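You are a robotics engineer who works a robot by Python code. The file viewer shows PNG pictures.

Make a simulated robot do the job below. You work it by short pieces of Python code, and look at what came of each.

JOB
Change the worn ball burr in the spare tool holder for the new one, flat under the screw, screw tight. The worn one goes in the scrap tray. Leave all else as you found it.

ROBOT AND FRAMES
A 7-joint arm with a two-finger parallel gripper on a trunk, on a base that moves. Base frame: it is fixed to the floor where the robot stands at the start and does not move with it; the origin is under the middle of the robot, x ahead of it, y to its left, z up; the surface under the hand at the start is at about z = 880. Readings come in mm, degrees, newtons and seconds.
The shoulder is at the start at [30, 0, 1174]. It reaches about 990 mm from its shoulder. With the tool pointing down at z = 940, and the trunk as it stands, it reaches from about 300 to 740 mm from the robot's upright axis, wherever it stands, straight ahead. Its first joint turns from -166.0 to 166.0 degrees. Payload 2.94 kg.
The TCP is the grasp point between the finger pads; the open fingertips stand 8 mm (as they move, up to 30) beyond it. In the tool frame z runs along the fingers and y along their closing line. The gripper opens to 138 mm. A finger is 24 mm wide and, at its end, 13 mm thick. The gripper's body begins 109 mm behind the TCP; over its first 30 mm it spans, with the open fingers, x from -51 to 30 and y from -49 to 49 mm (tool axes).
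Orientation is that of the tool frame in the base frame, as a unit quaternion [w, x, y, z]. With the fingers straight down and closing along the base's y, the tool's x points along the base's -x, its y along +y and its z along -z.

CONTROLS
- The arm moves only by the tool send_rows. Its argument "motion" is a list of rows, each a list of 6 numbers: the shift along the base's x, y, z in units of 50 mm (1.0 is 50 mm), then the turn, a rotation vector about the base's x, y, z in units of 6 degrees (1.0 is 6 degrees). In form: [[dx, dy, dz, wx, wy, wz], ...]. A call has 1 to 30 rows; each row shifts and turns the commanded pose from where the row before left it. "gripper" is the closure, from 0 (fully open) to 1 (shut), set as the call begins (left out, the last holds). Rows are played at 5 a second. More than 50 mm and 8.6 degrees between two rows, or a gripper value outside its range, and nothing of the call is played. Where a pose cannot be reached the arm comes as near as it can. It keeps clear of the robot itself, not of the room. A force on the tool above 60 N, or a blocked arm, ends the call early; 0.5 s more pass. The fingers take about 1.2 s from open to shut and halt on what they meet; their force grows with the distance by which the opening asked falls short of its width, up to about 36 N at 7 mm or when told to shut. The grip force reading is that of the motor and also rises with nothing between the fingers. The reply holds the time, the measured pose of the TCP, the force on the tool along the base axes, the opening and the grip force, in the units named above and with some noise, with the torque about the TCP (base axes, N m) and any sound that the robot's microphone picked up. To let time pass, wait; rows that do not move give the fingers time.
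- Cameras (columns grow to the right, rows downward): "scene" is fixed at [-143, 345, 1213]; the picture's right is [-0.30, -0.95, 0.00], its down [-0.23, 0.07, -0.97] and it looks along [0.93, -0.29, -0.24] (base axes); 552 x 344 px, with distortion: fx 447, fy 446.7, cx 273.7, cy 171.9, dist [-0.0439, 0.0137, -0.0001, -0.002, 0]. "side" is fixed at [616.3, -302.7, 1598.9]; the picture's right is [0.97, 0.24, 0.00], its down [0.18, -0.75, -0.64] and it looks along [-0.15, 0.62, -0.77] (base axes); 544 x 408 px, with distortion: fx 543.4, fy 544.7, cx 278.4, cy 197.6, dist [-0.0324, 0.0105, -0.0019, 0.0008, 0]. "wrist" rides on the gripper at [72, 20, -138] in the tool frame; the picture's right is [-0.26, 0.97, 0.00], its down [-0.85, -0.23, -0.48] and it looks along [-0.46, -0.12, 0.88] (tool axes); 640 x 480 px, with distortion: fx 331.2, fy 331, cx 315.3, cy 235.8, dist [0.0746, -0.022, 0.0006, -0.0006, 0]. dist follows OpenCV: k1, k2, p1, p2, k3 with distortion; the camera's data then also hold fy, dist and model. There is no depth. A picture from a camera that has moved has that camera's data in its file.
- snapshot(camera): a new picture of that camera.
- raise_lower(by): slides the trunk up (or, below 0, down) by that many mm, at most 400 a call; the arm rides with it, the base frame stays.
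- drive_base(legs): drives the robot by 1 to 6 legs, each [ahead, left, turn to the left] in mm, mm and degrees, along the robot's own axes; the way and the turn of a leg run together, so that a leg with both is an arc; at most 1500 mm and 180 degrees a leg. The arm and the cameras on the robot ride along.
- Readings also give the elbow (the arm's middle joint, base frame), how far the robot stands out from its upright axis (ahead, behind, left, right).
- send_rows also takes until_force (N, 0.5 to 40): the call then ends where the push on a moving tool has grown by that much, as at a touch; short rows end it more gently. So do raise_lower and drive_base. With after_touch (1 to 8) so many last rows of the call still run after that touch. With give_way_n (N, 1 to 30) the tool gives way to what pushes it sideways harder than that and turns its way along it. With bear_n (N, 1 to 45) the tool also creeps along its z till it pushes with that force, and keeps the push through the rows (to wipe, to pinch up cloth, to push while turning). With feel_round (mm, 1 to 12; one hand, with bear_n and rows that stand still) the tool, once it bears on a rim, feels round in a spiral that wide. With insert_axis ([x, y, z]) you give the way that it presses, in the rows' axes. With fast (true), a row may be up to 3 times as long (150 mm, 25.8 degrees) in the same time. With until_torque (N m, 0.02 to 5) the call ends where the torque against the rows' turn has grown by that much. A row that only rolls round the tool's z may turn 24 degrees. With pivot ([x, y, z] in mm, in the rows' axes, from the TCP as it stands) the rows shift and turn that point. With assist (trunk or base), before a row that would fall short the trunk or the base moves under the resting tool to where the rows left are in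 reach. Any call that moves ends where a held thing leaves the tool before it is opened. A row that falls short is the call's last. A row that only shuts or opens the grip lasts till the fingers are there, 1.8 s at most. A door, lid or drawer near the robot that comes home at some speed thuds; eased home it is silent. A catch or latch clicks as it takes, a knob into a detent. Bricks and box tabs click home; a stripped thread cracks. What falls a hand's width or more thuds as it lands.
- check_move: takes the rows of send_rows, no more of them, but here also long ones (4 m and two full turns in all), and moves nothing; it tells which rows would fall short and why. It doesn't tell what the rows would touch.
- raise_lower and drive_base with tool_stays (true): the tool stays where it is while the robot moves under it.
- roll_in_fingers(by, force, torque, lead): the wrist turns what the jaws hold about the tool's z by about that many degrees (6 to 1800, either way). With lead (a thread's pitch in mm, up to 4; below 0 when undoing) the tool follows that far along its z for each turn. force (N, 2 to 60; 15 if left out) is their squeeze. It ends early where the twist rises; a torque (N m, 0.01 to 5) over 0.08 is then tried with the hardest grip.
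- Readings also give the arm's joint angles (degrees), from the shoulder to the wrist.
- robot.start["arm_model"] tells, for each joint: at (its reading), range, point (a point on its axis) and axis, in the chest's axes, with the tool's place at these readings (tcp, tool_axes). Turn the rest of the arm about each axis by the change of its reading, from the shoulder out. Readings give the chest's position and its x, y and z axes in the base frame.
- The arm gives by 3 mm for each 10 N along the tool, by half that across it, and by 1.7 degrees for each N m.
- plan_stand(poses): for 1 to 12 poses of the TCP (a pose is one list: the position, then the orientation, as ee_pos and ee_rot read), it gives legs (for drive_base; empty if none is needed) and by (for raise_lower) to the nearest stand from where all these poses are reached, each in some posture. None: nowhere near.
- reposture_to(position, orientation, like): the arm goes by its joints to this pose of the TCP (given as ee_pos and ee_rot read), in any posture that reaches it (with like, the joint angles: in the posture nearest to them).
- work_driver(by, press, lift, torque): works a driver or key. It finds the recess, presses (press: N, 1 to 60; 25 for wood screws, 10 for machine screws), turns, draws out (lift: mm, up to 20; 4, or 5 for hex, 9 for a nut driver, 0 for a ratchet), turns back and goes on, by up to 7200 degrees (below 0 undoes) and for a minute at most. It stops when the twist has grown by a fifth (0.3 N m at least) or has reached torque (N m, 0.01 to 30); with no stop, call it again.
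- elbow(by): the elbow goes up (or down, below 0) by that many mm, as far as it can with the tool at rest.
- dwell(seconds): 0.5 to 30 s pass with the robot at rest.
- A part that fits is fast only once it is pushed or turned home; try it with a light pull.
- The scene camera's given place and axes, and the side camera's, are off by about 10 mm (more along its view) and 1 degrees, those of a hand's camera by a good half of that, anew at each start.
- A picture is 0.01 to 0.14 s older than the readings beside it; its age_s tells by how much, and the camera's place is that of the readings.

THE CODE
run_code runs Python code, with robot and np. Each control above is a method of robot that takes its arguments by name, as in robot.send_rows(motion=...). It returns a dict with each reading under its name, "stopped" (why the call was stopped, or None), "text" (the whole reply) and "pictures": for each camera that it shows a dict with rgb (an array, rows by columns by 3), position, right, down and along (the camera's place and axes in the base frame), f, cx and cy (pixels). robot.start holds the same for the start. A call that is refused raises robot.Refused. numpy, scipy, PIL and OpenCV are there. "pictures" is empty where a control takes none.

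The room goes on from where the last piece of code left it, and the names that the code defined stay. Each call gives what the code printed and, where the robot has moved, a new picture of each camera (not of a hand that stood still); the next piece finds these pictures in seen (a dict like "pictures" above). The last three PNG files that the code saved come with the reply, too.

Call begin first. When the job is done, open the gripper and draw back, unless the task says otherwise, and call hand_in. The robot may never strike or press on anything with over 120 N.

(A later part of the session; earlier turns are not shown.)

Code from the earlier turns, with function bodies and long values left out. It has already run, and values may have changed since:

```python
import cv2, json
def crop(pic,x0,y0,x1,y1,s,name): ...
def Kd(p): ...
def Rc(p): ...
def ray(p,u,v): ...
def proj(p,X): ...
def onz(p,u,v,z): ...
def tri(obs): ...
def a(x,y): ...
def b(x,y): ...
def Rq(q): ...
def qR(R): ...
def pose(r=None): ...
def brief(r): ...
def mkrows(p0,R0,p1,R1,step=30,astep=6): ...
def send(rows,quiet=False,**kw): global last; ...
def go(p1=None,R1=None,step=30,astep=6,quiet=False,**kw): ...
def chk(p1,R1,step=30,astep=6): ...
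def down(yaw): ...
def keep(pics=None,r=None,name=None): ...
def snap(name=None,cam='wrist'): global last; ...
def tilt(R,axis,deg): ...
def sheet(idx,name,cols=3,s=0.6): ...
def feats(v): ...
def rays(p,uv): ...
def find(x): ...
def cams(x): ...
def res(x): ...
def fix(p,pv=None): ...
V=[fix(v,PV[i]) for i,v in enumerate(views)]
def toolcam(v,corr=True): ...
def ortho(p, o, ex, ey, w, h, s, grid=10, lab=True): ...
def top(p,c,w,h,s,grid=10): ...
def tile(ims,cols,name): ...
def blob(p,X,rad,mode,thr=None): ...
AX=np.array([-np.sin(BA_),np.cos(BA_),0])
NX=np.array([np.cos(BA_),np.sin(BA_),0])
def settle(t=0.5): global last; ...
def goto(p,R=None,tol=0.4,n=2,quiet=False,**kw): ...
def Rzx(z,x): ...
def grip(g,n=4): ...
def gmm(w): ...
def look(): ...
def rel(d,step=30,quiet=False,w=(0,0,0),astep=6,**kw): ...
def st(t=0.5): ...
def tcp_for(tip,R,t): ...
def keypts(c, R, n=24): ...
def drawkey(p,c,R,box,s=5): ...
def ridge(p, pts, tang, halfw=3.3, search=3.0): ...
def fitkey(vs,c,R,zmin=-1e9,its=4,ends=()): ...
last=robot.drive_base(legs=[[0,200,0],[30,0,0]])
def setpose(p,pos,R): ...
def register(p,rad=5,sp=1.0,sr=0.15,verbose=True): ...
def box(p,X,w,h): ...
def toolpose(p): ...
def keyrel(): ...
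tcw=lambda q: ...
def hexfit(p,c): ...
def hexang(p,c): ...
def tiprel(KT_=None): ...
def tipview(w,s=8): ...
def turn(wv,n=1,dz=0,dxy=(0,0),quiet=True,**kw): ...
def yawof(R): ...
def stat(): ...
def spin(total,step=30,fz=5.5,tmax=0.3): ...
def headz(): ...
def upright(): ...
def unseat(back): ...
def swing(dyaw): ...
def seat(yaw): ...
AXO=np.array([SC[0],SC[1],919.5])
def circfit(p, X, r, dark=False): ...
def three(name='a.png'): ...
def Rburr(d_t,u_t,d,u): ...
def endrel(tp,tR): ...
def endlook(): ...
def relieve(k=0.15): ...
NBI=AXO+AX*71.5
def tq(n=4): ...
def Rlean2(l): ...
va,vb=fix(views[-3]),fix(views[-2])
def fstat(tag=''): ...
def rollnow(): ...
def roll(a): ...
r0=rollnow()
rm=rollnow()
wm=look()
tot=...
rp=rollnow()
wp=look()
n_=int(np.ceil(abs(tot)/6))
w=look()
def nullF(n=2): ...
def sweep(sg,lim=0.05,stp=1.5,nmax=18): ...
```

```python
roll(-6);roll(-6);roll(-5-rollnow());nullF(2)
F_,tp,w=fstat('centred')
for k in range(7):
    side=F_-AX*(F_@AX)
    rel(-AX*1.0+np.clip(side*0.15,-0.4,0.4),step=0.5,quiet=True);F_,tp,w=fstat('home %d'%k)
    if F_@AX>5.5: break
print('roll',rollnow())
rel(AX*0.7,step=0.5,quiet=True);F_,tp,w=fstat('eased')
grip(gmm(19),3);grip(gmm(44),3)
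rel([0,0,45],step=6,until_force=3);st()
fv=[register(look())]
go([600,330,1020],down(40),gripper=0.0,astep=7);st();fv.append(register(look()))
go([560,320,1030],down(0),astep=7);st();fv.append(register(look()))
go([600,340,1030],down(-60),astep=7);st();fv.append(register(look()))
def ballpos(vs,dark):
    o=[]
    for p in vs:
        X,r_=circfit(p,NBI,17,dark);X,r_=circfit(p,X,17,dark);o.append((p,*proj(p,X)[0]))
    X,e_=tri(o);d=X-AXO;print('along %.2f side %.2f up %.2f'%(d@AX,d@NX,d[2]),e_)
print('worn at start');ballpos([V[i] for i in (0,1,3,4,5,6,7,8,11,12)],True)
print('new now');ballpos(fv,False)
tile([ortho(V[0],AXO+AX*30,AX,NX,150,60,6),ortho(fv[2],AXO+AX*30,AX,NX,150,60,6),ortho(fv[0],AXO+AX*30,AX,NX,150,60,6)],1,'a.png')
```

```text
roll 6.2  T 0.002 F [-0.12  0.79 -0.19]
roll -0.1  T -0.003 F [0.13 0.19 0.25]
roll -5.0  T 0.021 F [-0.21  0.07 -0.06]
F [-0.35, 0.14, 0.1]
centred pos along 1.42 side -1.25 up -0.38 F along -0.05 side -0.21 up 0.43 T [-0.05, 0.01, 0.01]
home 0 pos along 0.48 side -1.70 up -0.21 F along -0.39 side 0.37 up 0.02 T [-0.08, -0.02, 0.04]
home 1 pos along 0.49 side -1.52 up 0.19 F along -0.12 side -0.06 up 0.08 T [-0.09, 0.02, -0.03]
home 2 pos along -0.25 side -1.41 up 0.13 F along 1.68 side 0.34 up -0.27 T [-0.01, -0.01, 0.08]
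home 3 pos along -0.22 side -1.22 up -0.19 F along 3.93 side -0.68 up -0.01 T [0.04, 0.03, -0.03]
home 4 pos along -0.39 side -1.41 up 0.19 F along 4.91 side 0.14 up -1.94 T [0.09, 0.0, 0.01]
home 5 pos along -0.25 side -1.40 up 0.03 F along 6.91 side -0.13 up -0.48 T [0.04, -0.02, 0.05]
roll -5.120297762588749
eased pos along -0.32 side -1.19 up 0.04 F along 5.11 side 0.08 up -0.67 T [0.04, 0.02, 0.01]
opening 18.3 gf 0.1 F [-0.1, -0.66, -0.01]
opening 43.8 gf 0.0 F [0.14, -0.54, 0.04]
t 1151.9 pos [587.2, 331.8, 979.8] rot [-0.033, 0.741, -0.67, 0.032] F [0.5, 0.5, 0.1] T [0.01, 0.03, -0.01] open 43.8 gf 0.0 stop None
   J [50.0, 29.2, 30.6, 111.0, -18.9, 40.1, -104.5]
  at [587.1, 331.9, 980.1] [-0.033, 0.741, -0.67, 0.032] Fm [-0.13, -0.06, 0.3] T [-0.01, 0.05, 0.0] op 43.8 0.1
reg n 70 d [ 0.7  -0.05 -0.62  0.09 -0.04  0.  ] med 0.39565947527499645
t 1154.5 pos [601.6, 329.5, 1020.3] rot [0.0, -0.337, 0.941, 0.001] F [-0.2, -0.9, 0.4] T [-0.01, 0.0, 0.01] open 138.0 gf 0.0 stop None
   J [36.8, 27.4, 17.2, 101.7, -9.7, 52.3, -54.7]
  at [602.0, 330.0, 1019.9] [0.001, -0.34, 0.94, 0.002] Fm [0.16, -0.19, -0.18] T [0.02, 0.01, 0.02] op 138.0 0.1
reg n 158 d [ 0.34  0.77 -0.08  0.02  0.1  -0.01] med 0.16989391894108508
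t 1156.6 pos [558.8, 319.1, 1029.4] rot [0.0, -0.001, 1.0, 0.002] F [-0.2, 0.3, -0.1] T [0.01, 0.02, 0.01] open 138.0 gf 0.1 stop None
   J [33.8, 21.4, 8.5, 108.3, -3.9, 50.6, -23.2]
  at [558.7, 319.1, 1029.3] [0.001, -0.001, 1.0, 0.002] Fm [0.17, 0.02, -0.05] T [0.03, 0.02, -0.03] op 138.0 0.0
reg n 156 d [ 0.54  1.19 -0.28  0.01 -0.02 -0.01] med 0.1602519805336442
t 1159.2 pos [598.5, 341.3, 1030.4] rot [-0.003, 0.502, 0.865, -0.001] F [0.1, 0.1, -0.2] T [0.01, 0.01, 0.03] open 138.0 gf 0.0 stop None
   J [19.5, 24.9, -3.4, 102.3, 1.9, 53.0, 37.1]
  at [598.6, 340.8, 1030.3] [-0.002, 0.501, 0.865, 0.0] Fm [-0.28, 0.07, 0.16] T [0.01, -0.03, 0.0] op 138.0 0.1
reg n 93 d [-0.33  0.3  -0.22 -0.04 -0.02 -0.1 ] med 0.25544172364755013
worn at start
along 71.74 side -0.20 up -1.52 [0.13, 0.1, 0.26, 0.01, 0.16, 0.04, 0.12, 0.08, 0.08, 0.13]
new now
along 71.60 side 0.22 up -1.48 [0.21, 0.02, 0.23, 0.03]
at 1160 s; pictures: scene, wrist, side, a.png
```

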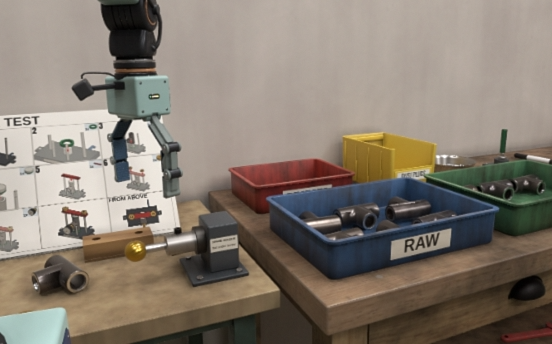

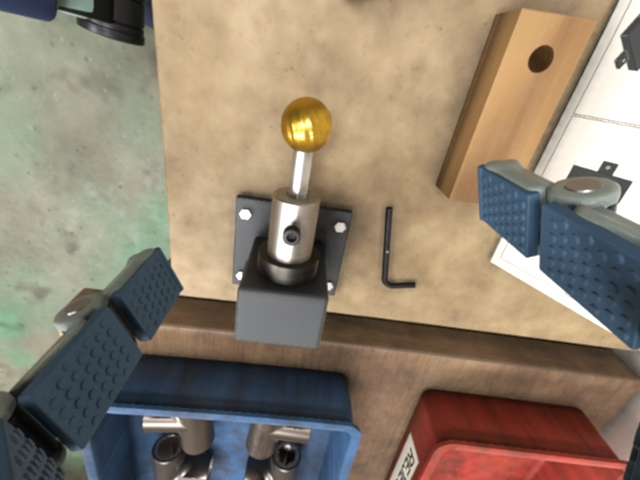

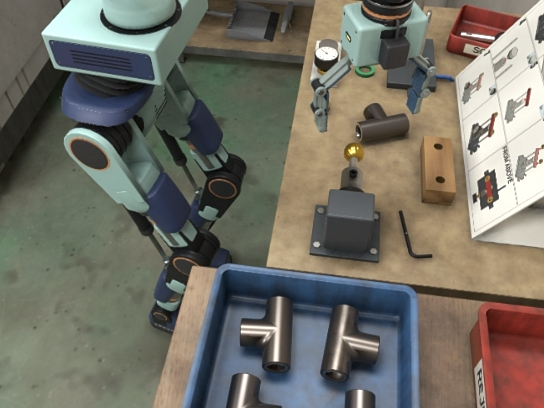

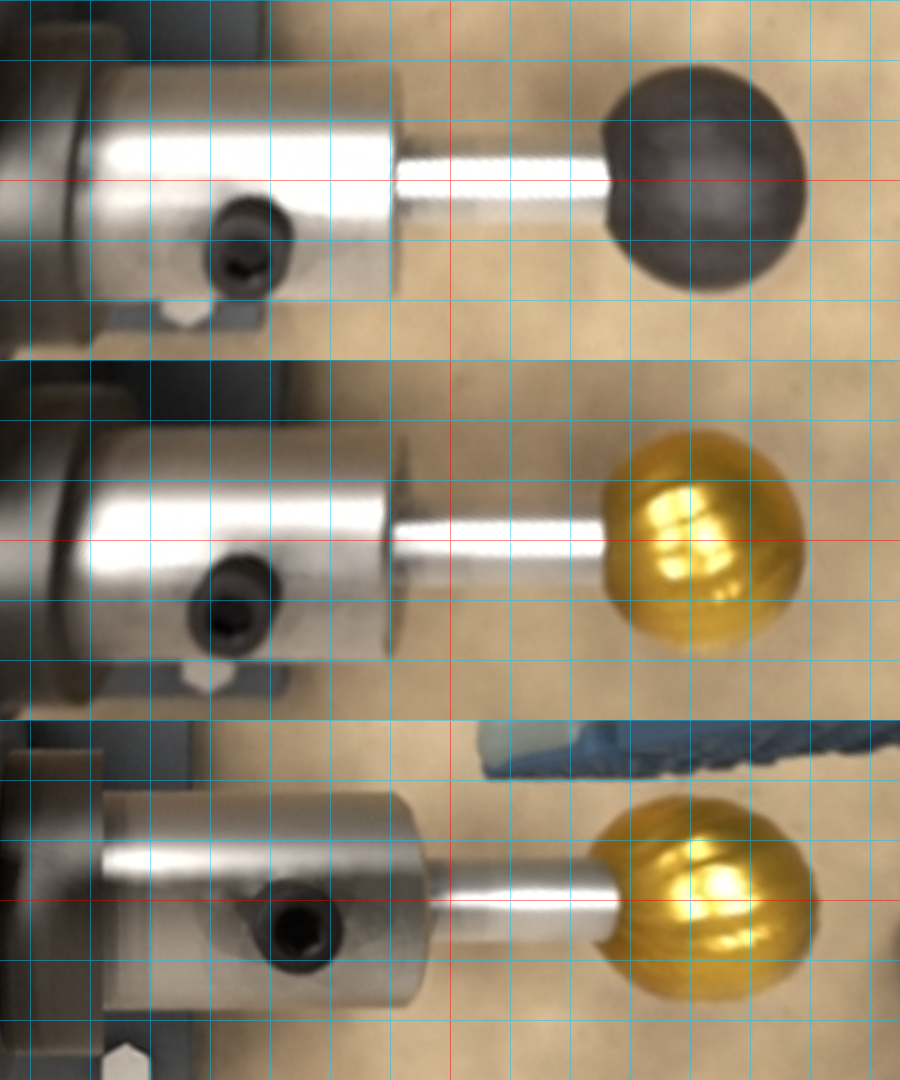

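```python
go([560,370,1120],down(-45)); st()
```

```text
t 1161.0 pos [560.5, 365.8, 1120.7] rot [0.003, 0.382, 0.924, 0.0] F [0.6, -0.3, 0.3] T [0.01, 0.0, -0.01] open 138.0 gf 0.1 stop None
   J [20.1, 11.7, -1.0, 105.2, 0.3, 62.8, 24.1]
  at [560.5, 365.6, 1120.4] [0.0, 0.384, 0.923, 0.001] Fm [0.01, -0.33, 0.42] T [0.01, 0.01, 0.01] op 138.0 0.0
at 1161 s; pictures: scene, wrist, side
```

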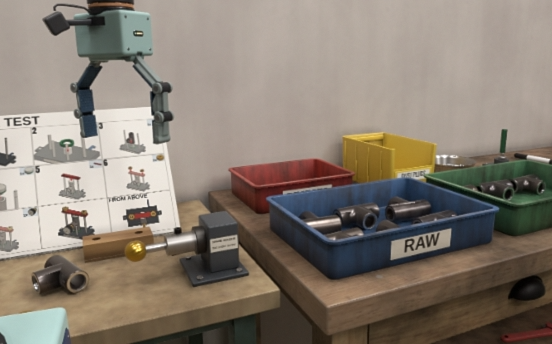

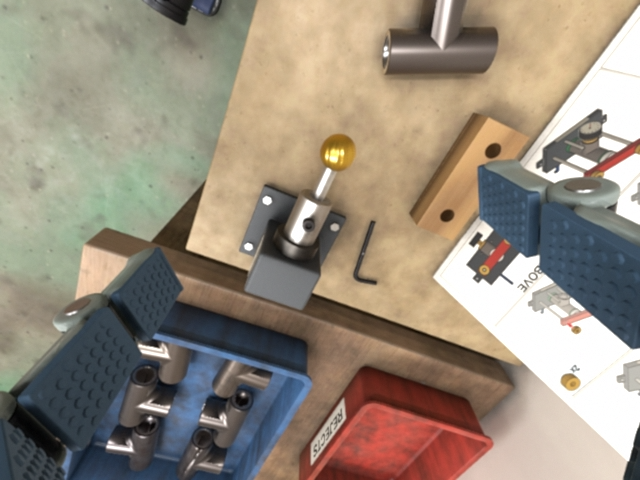

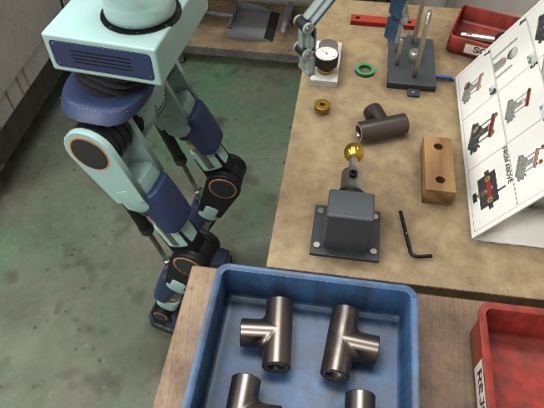

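```python
go([500,400,1150],down(-30)); st()
from PIL import Image
im=robot.snapshot(camera='side')['pictures']['side']['rgb']
a=Image.fromarray(im[0:90,424:544]).resize((720,540),Image.LANCZOS)
b=Image.fromarray(im[125:275,290:490]).resize((720,540),Image.LANCZOS)
c=Image.new('RGB',(1440,540)); c.paste(a,(0,0)); c.paste(b,(720,0)); c.save('final.png')
```

```text
t 1162.5 pos [500.0, 403.2, 1154.8] rot [0.003, 0.256, 0.967, -0.004] F [0.0, 0.2, -0.8] T [0.02, 0.04, 0.02] open 138.0 gf 0.0 stop None
   J [19.2, -0.7, 0.7, 114.2, -0.4, 66.1, 11.6]
  at [500.3, 402.9, 1154.7] [0.0, 0.257, 0.966, -0.003] Fm [0.25, 0.1, -0.1] T [-0.02, 0.0, -0.03] op 138.0 0.1
at 1163 s; pictures: scene, wrist, side, final.png
```

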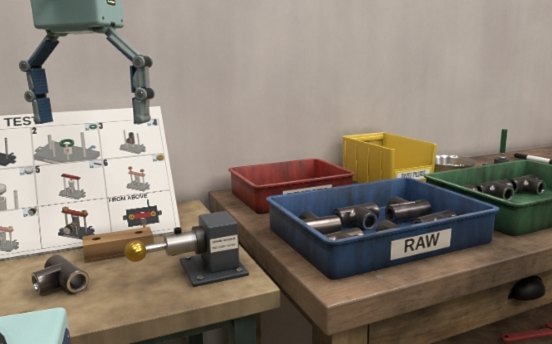

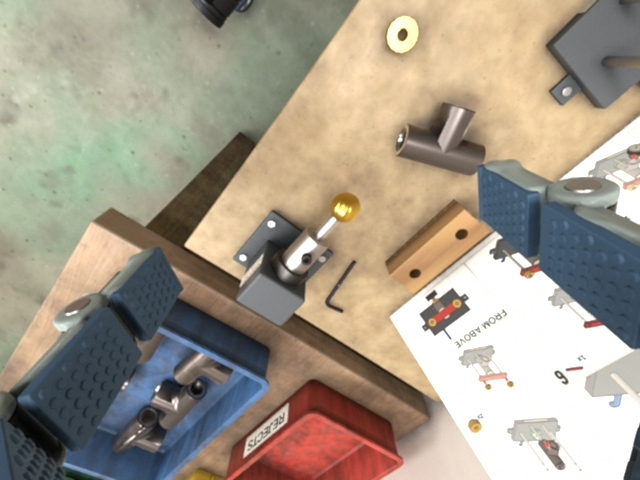

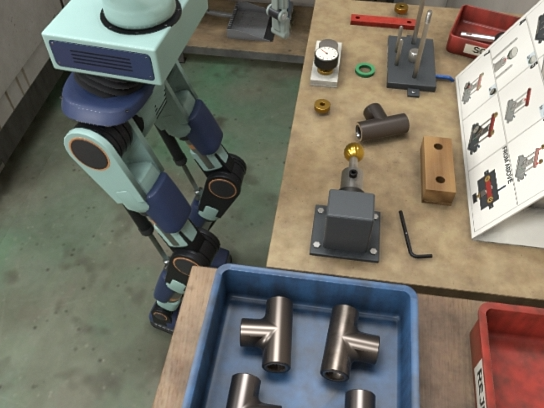

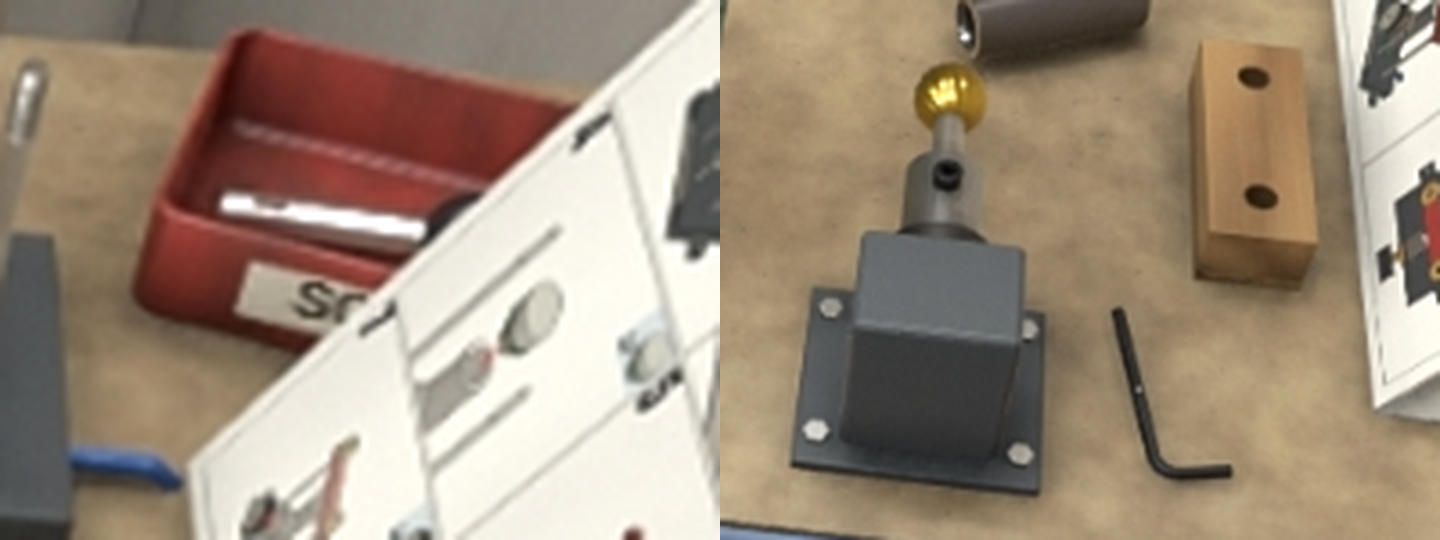

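Request:
hand_in()

```text
Handed in.
```

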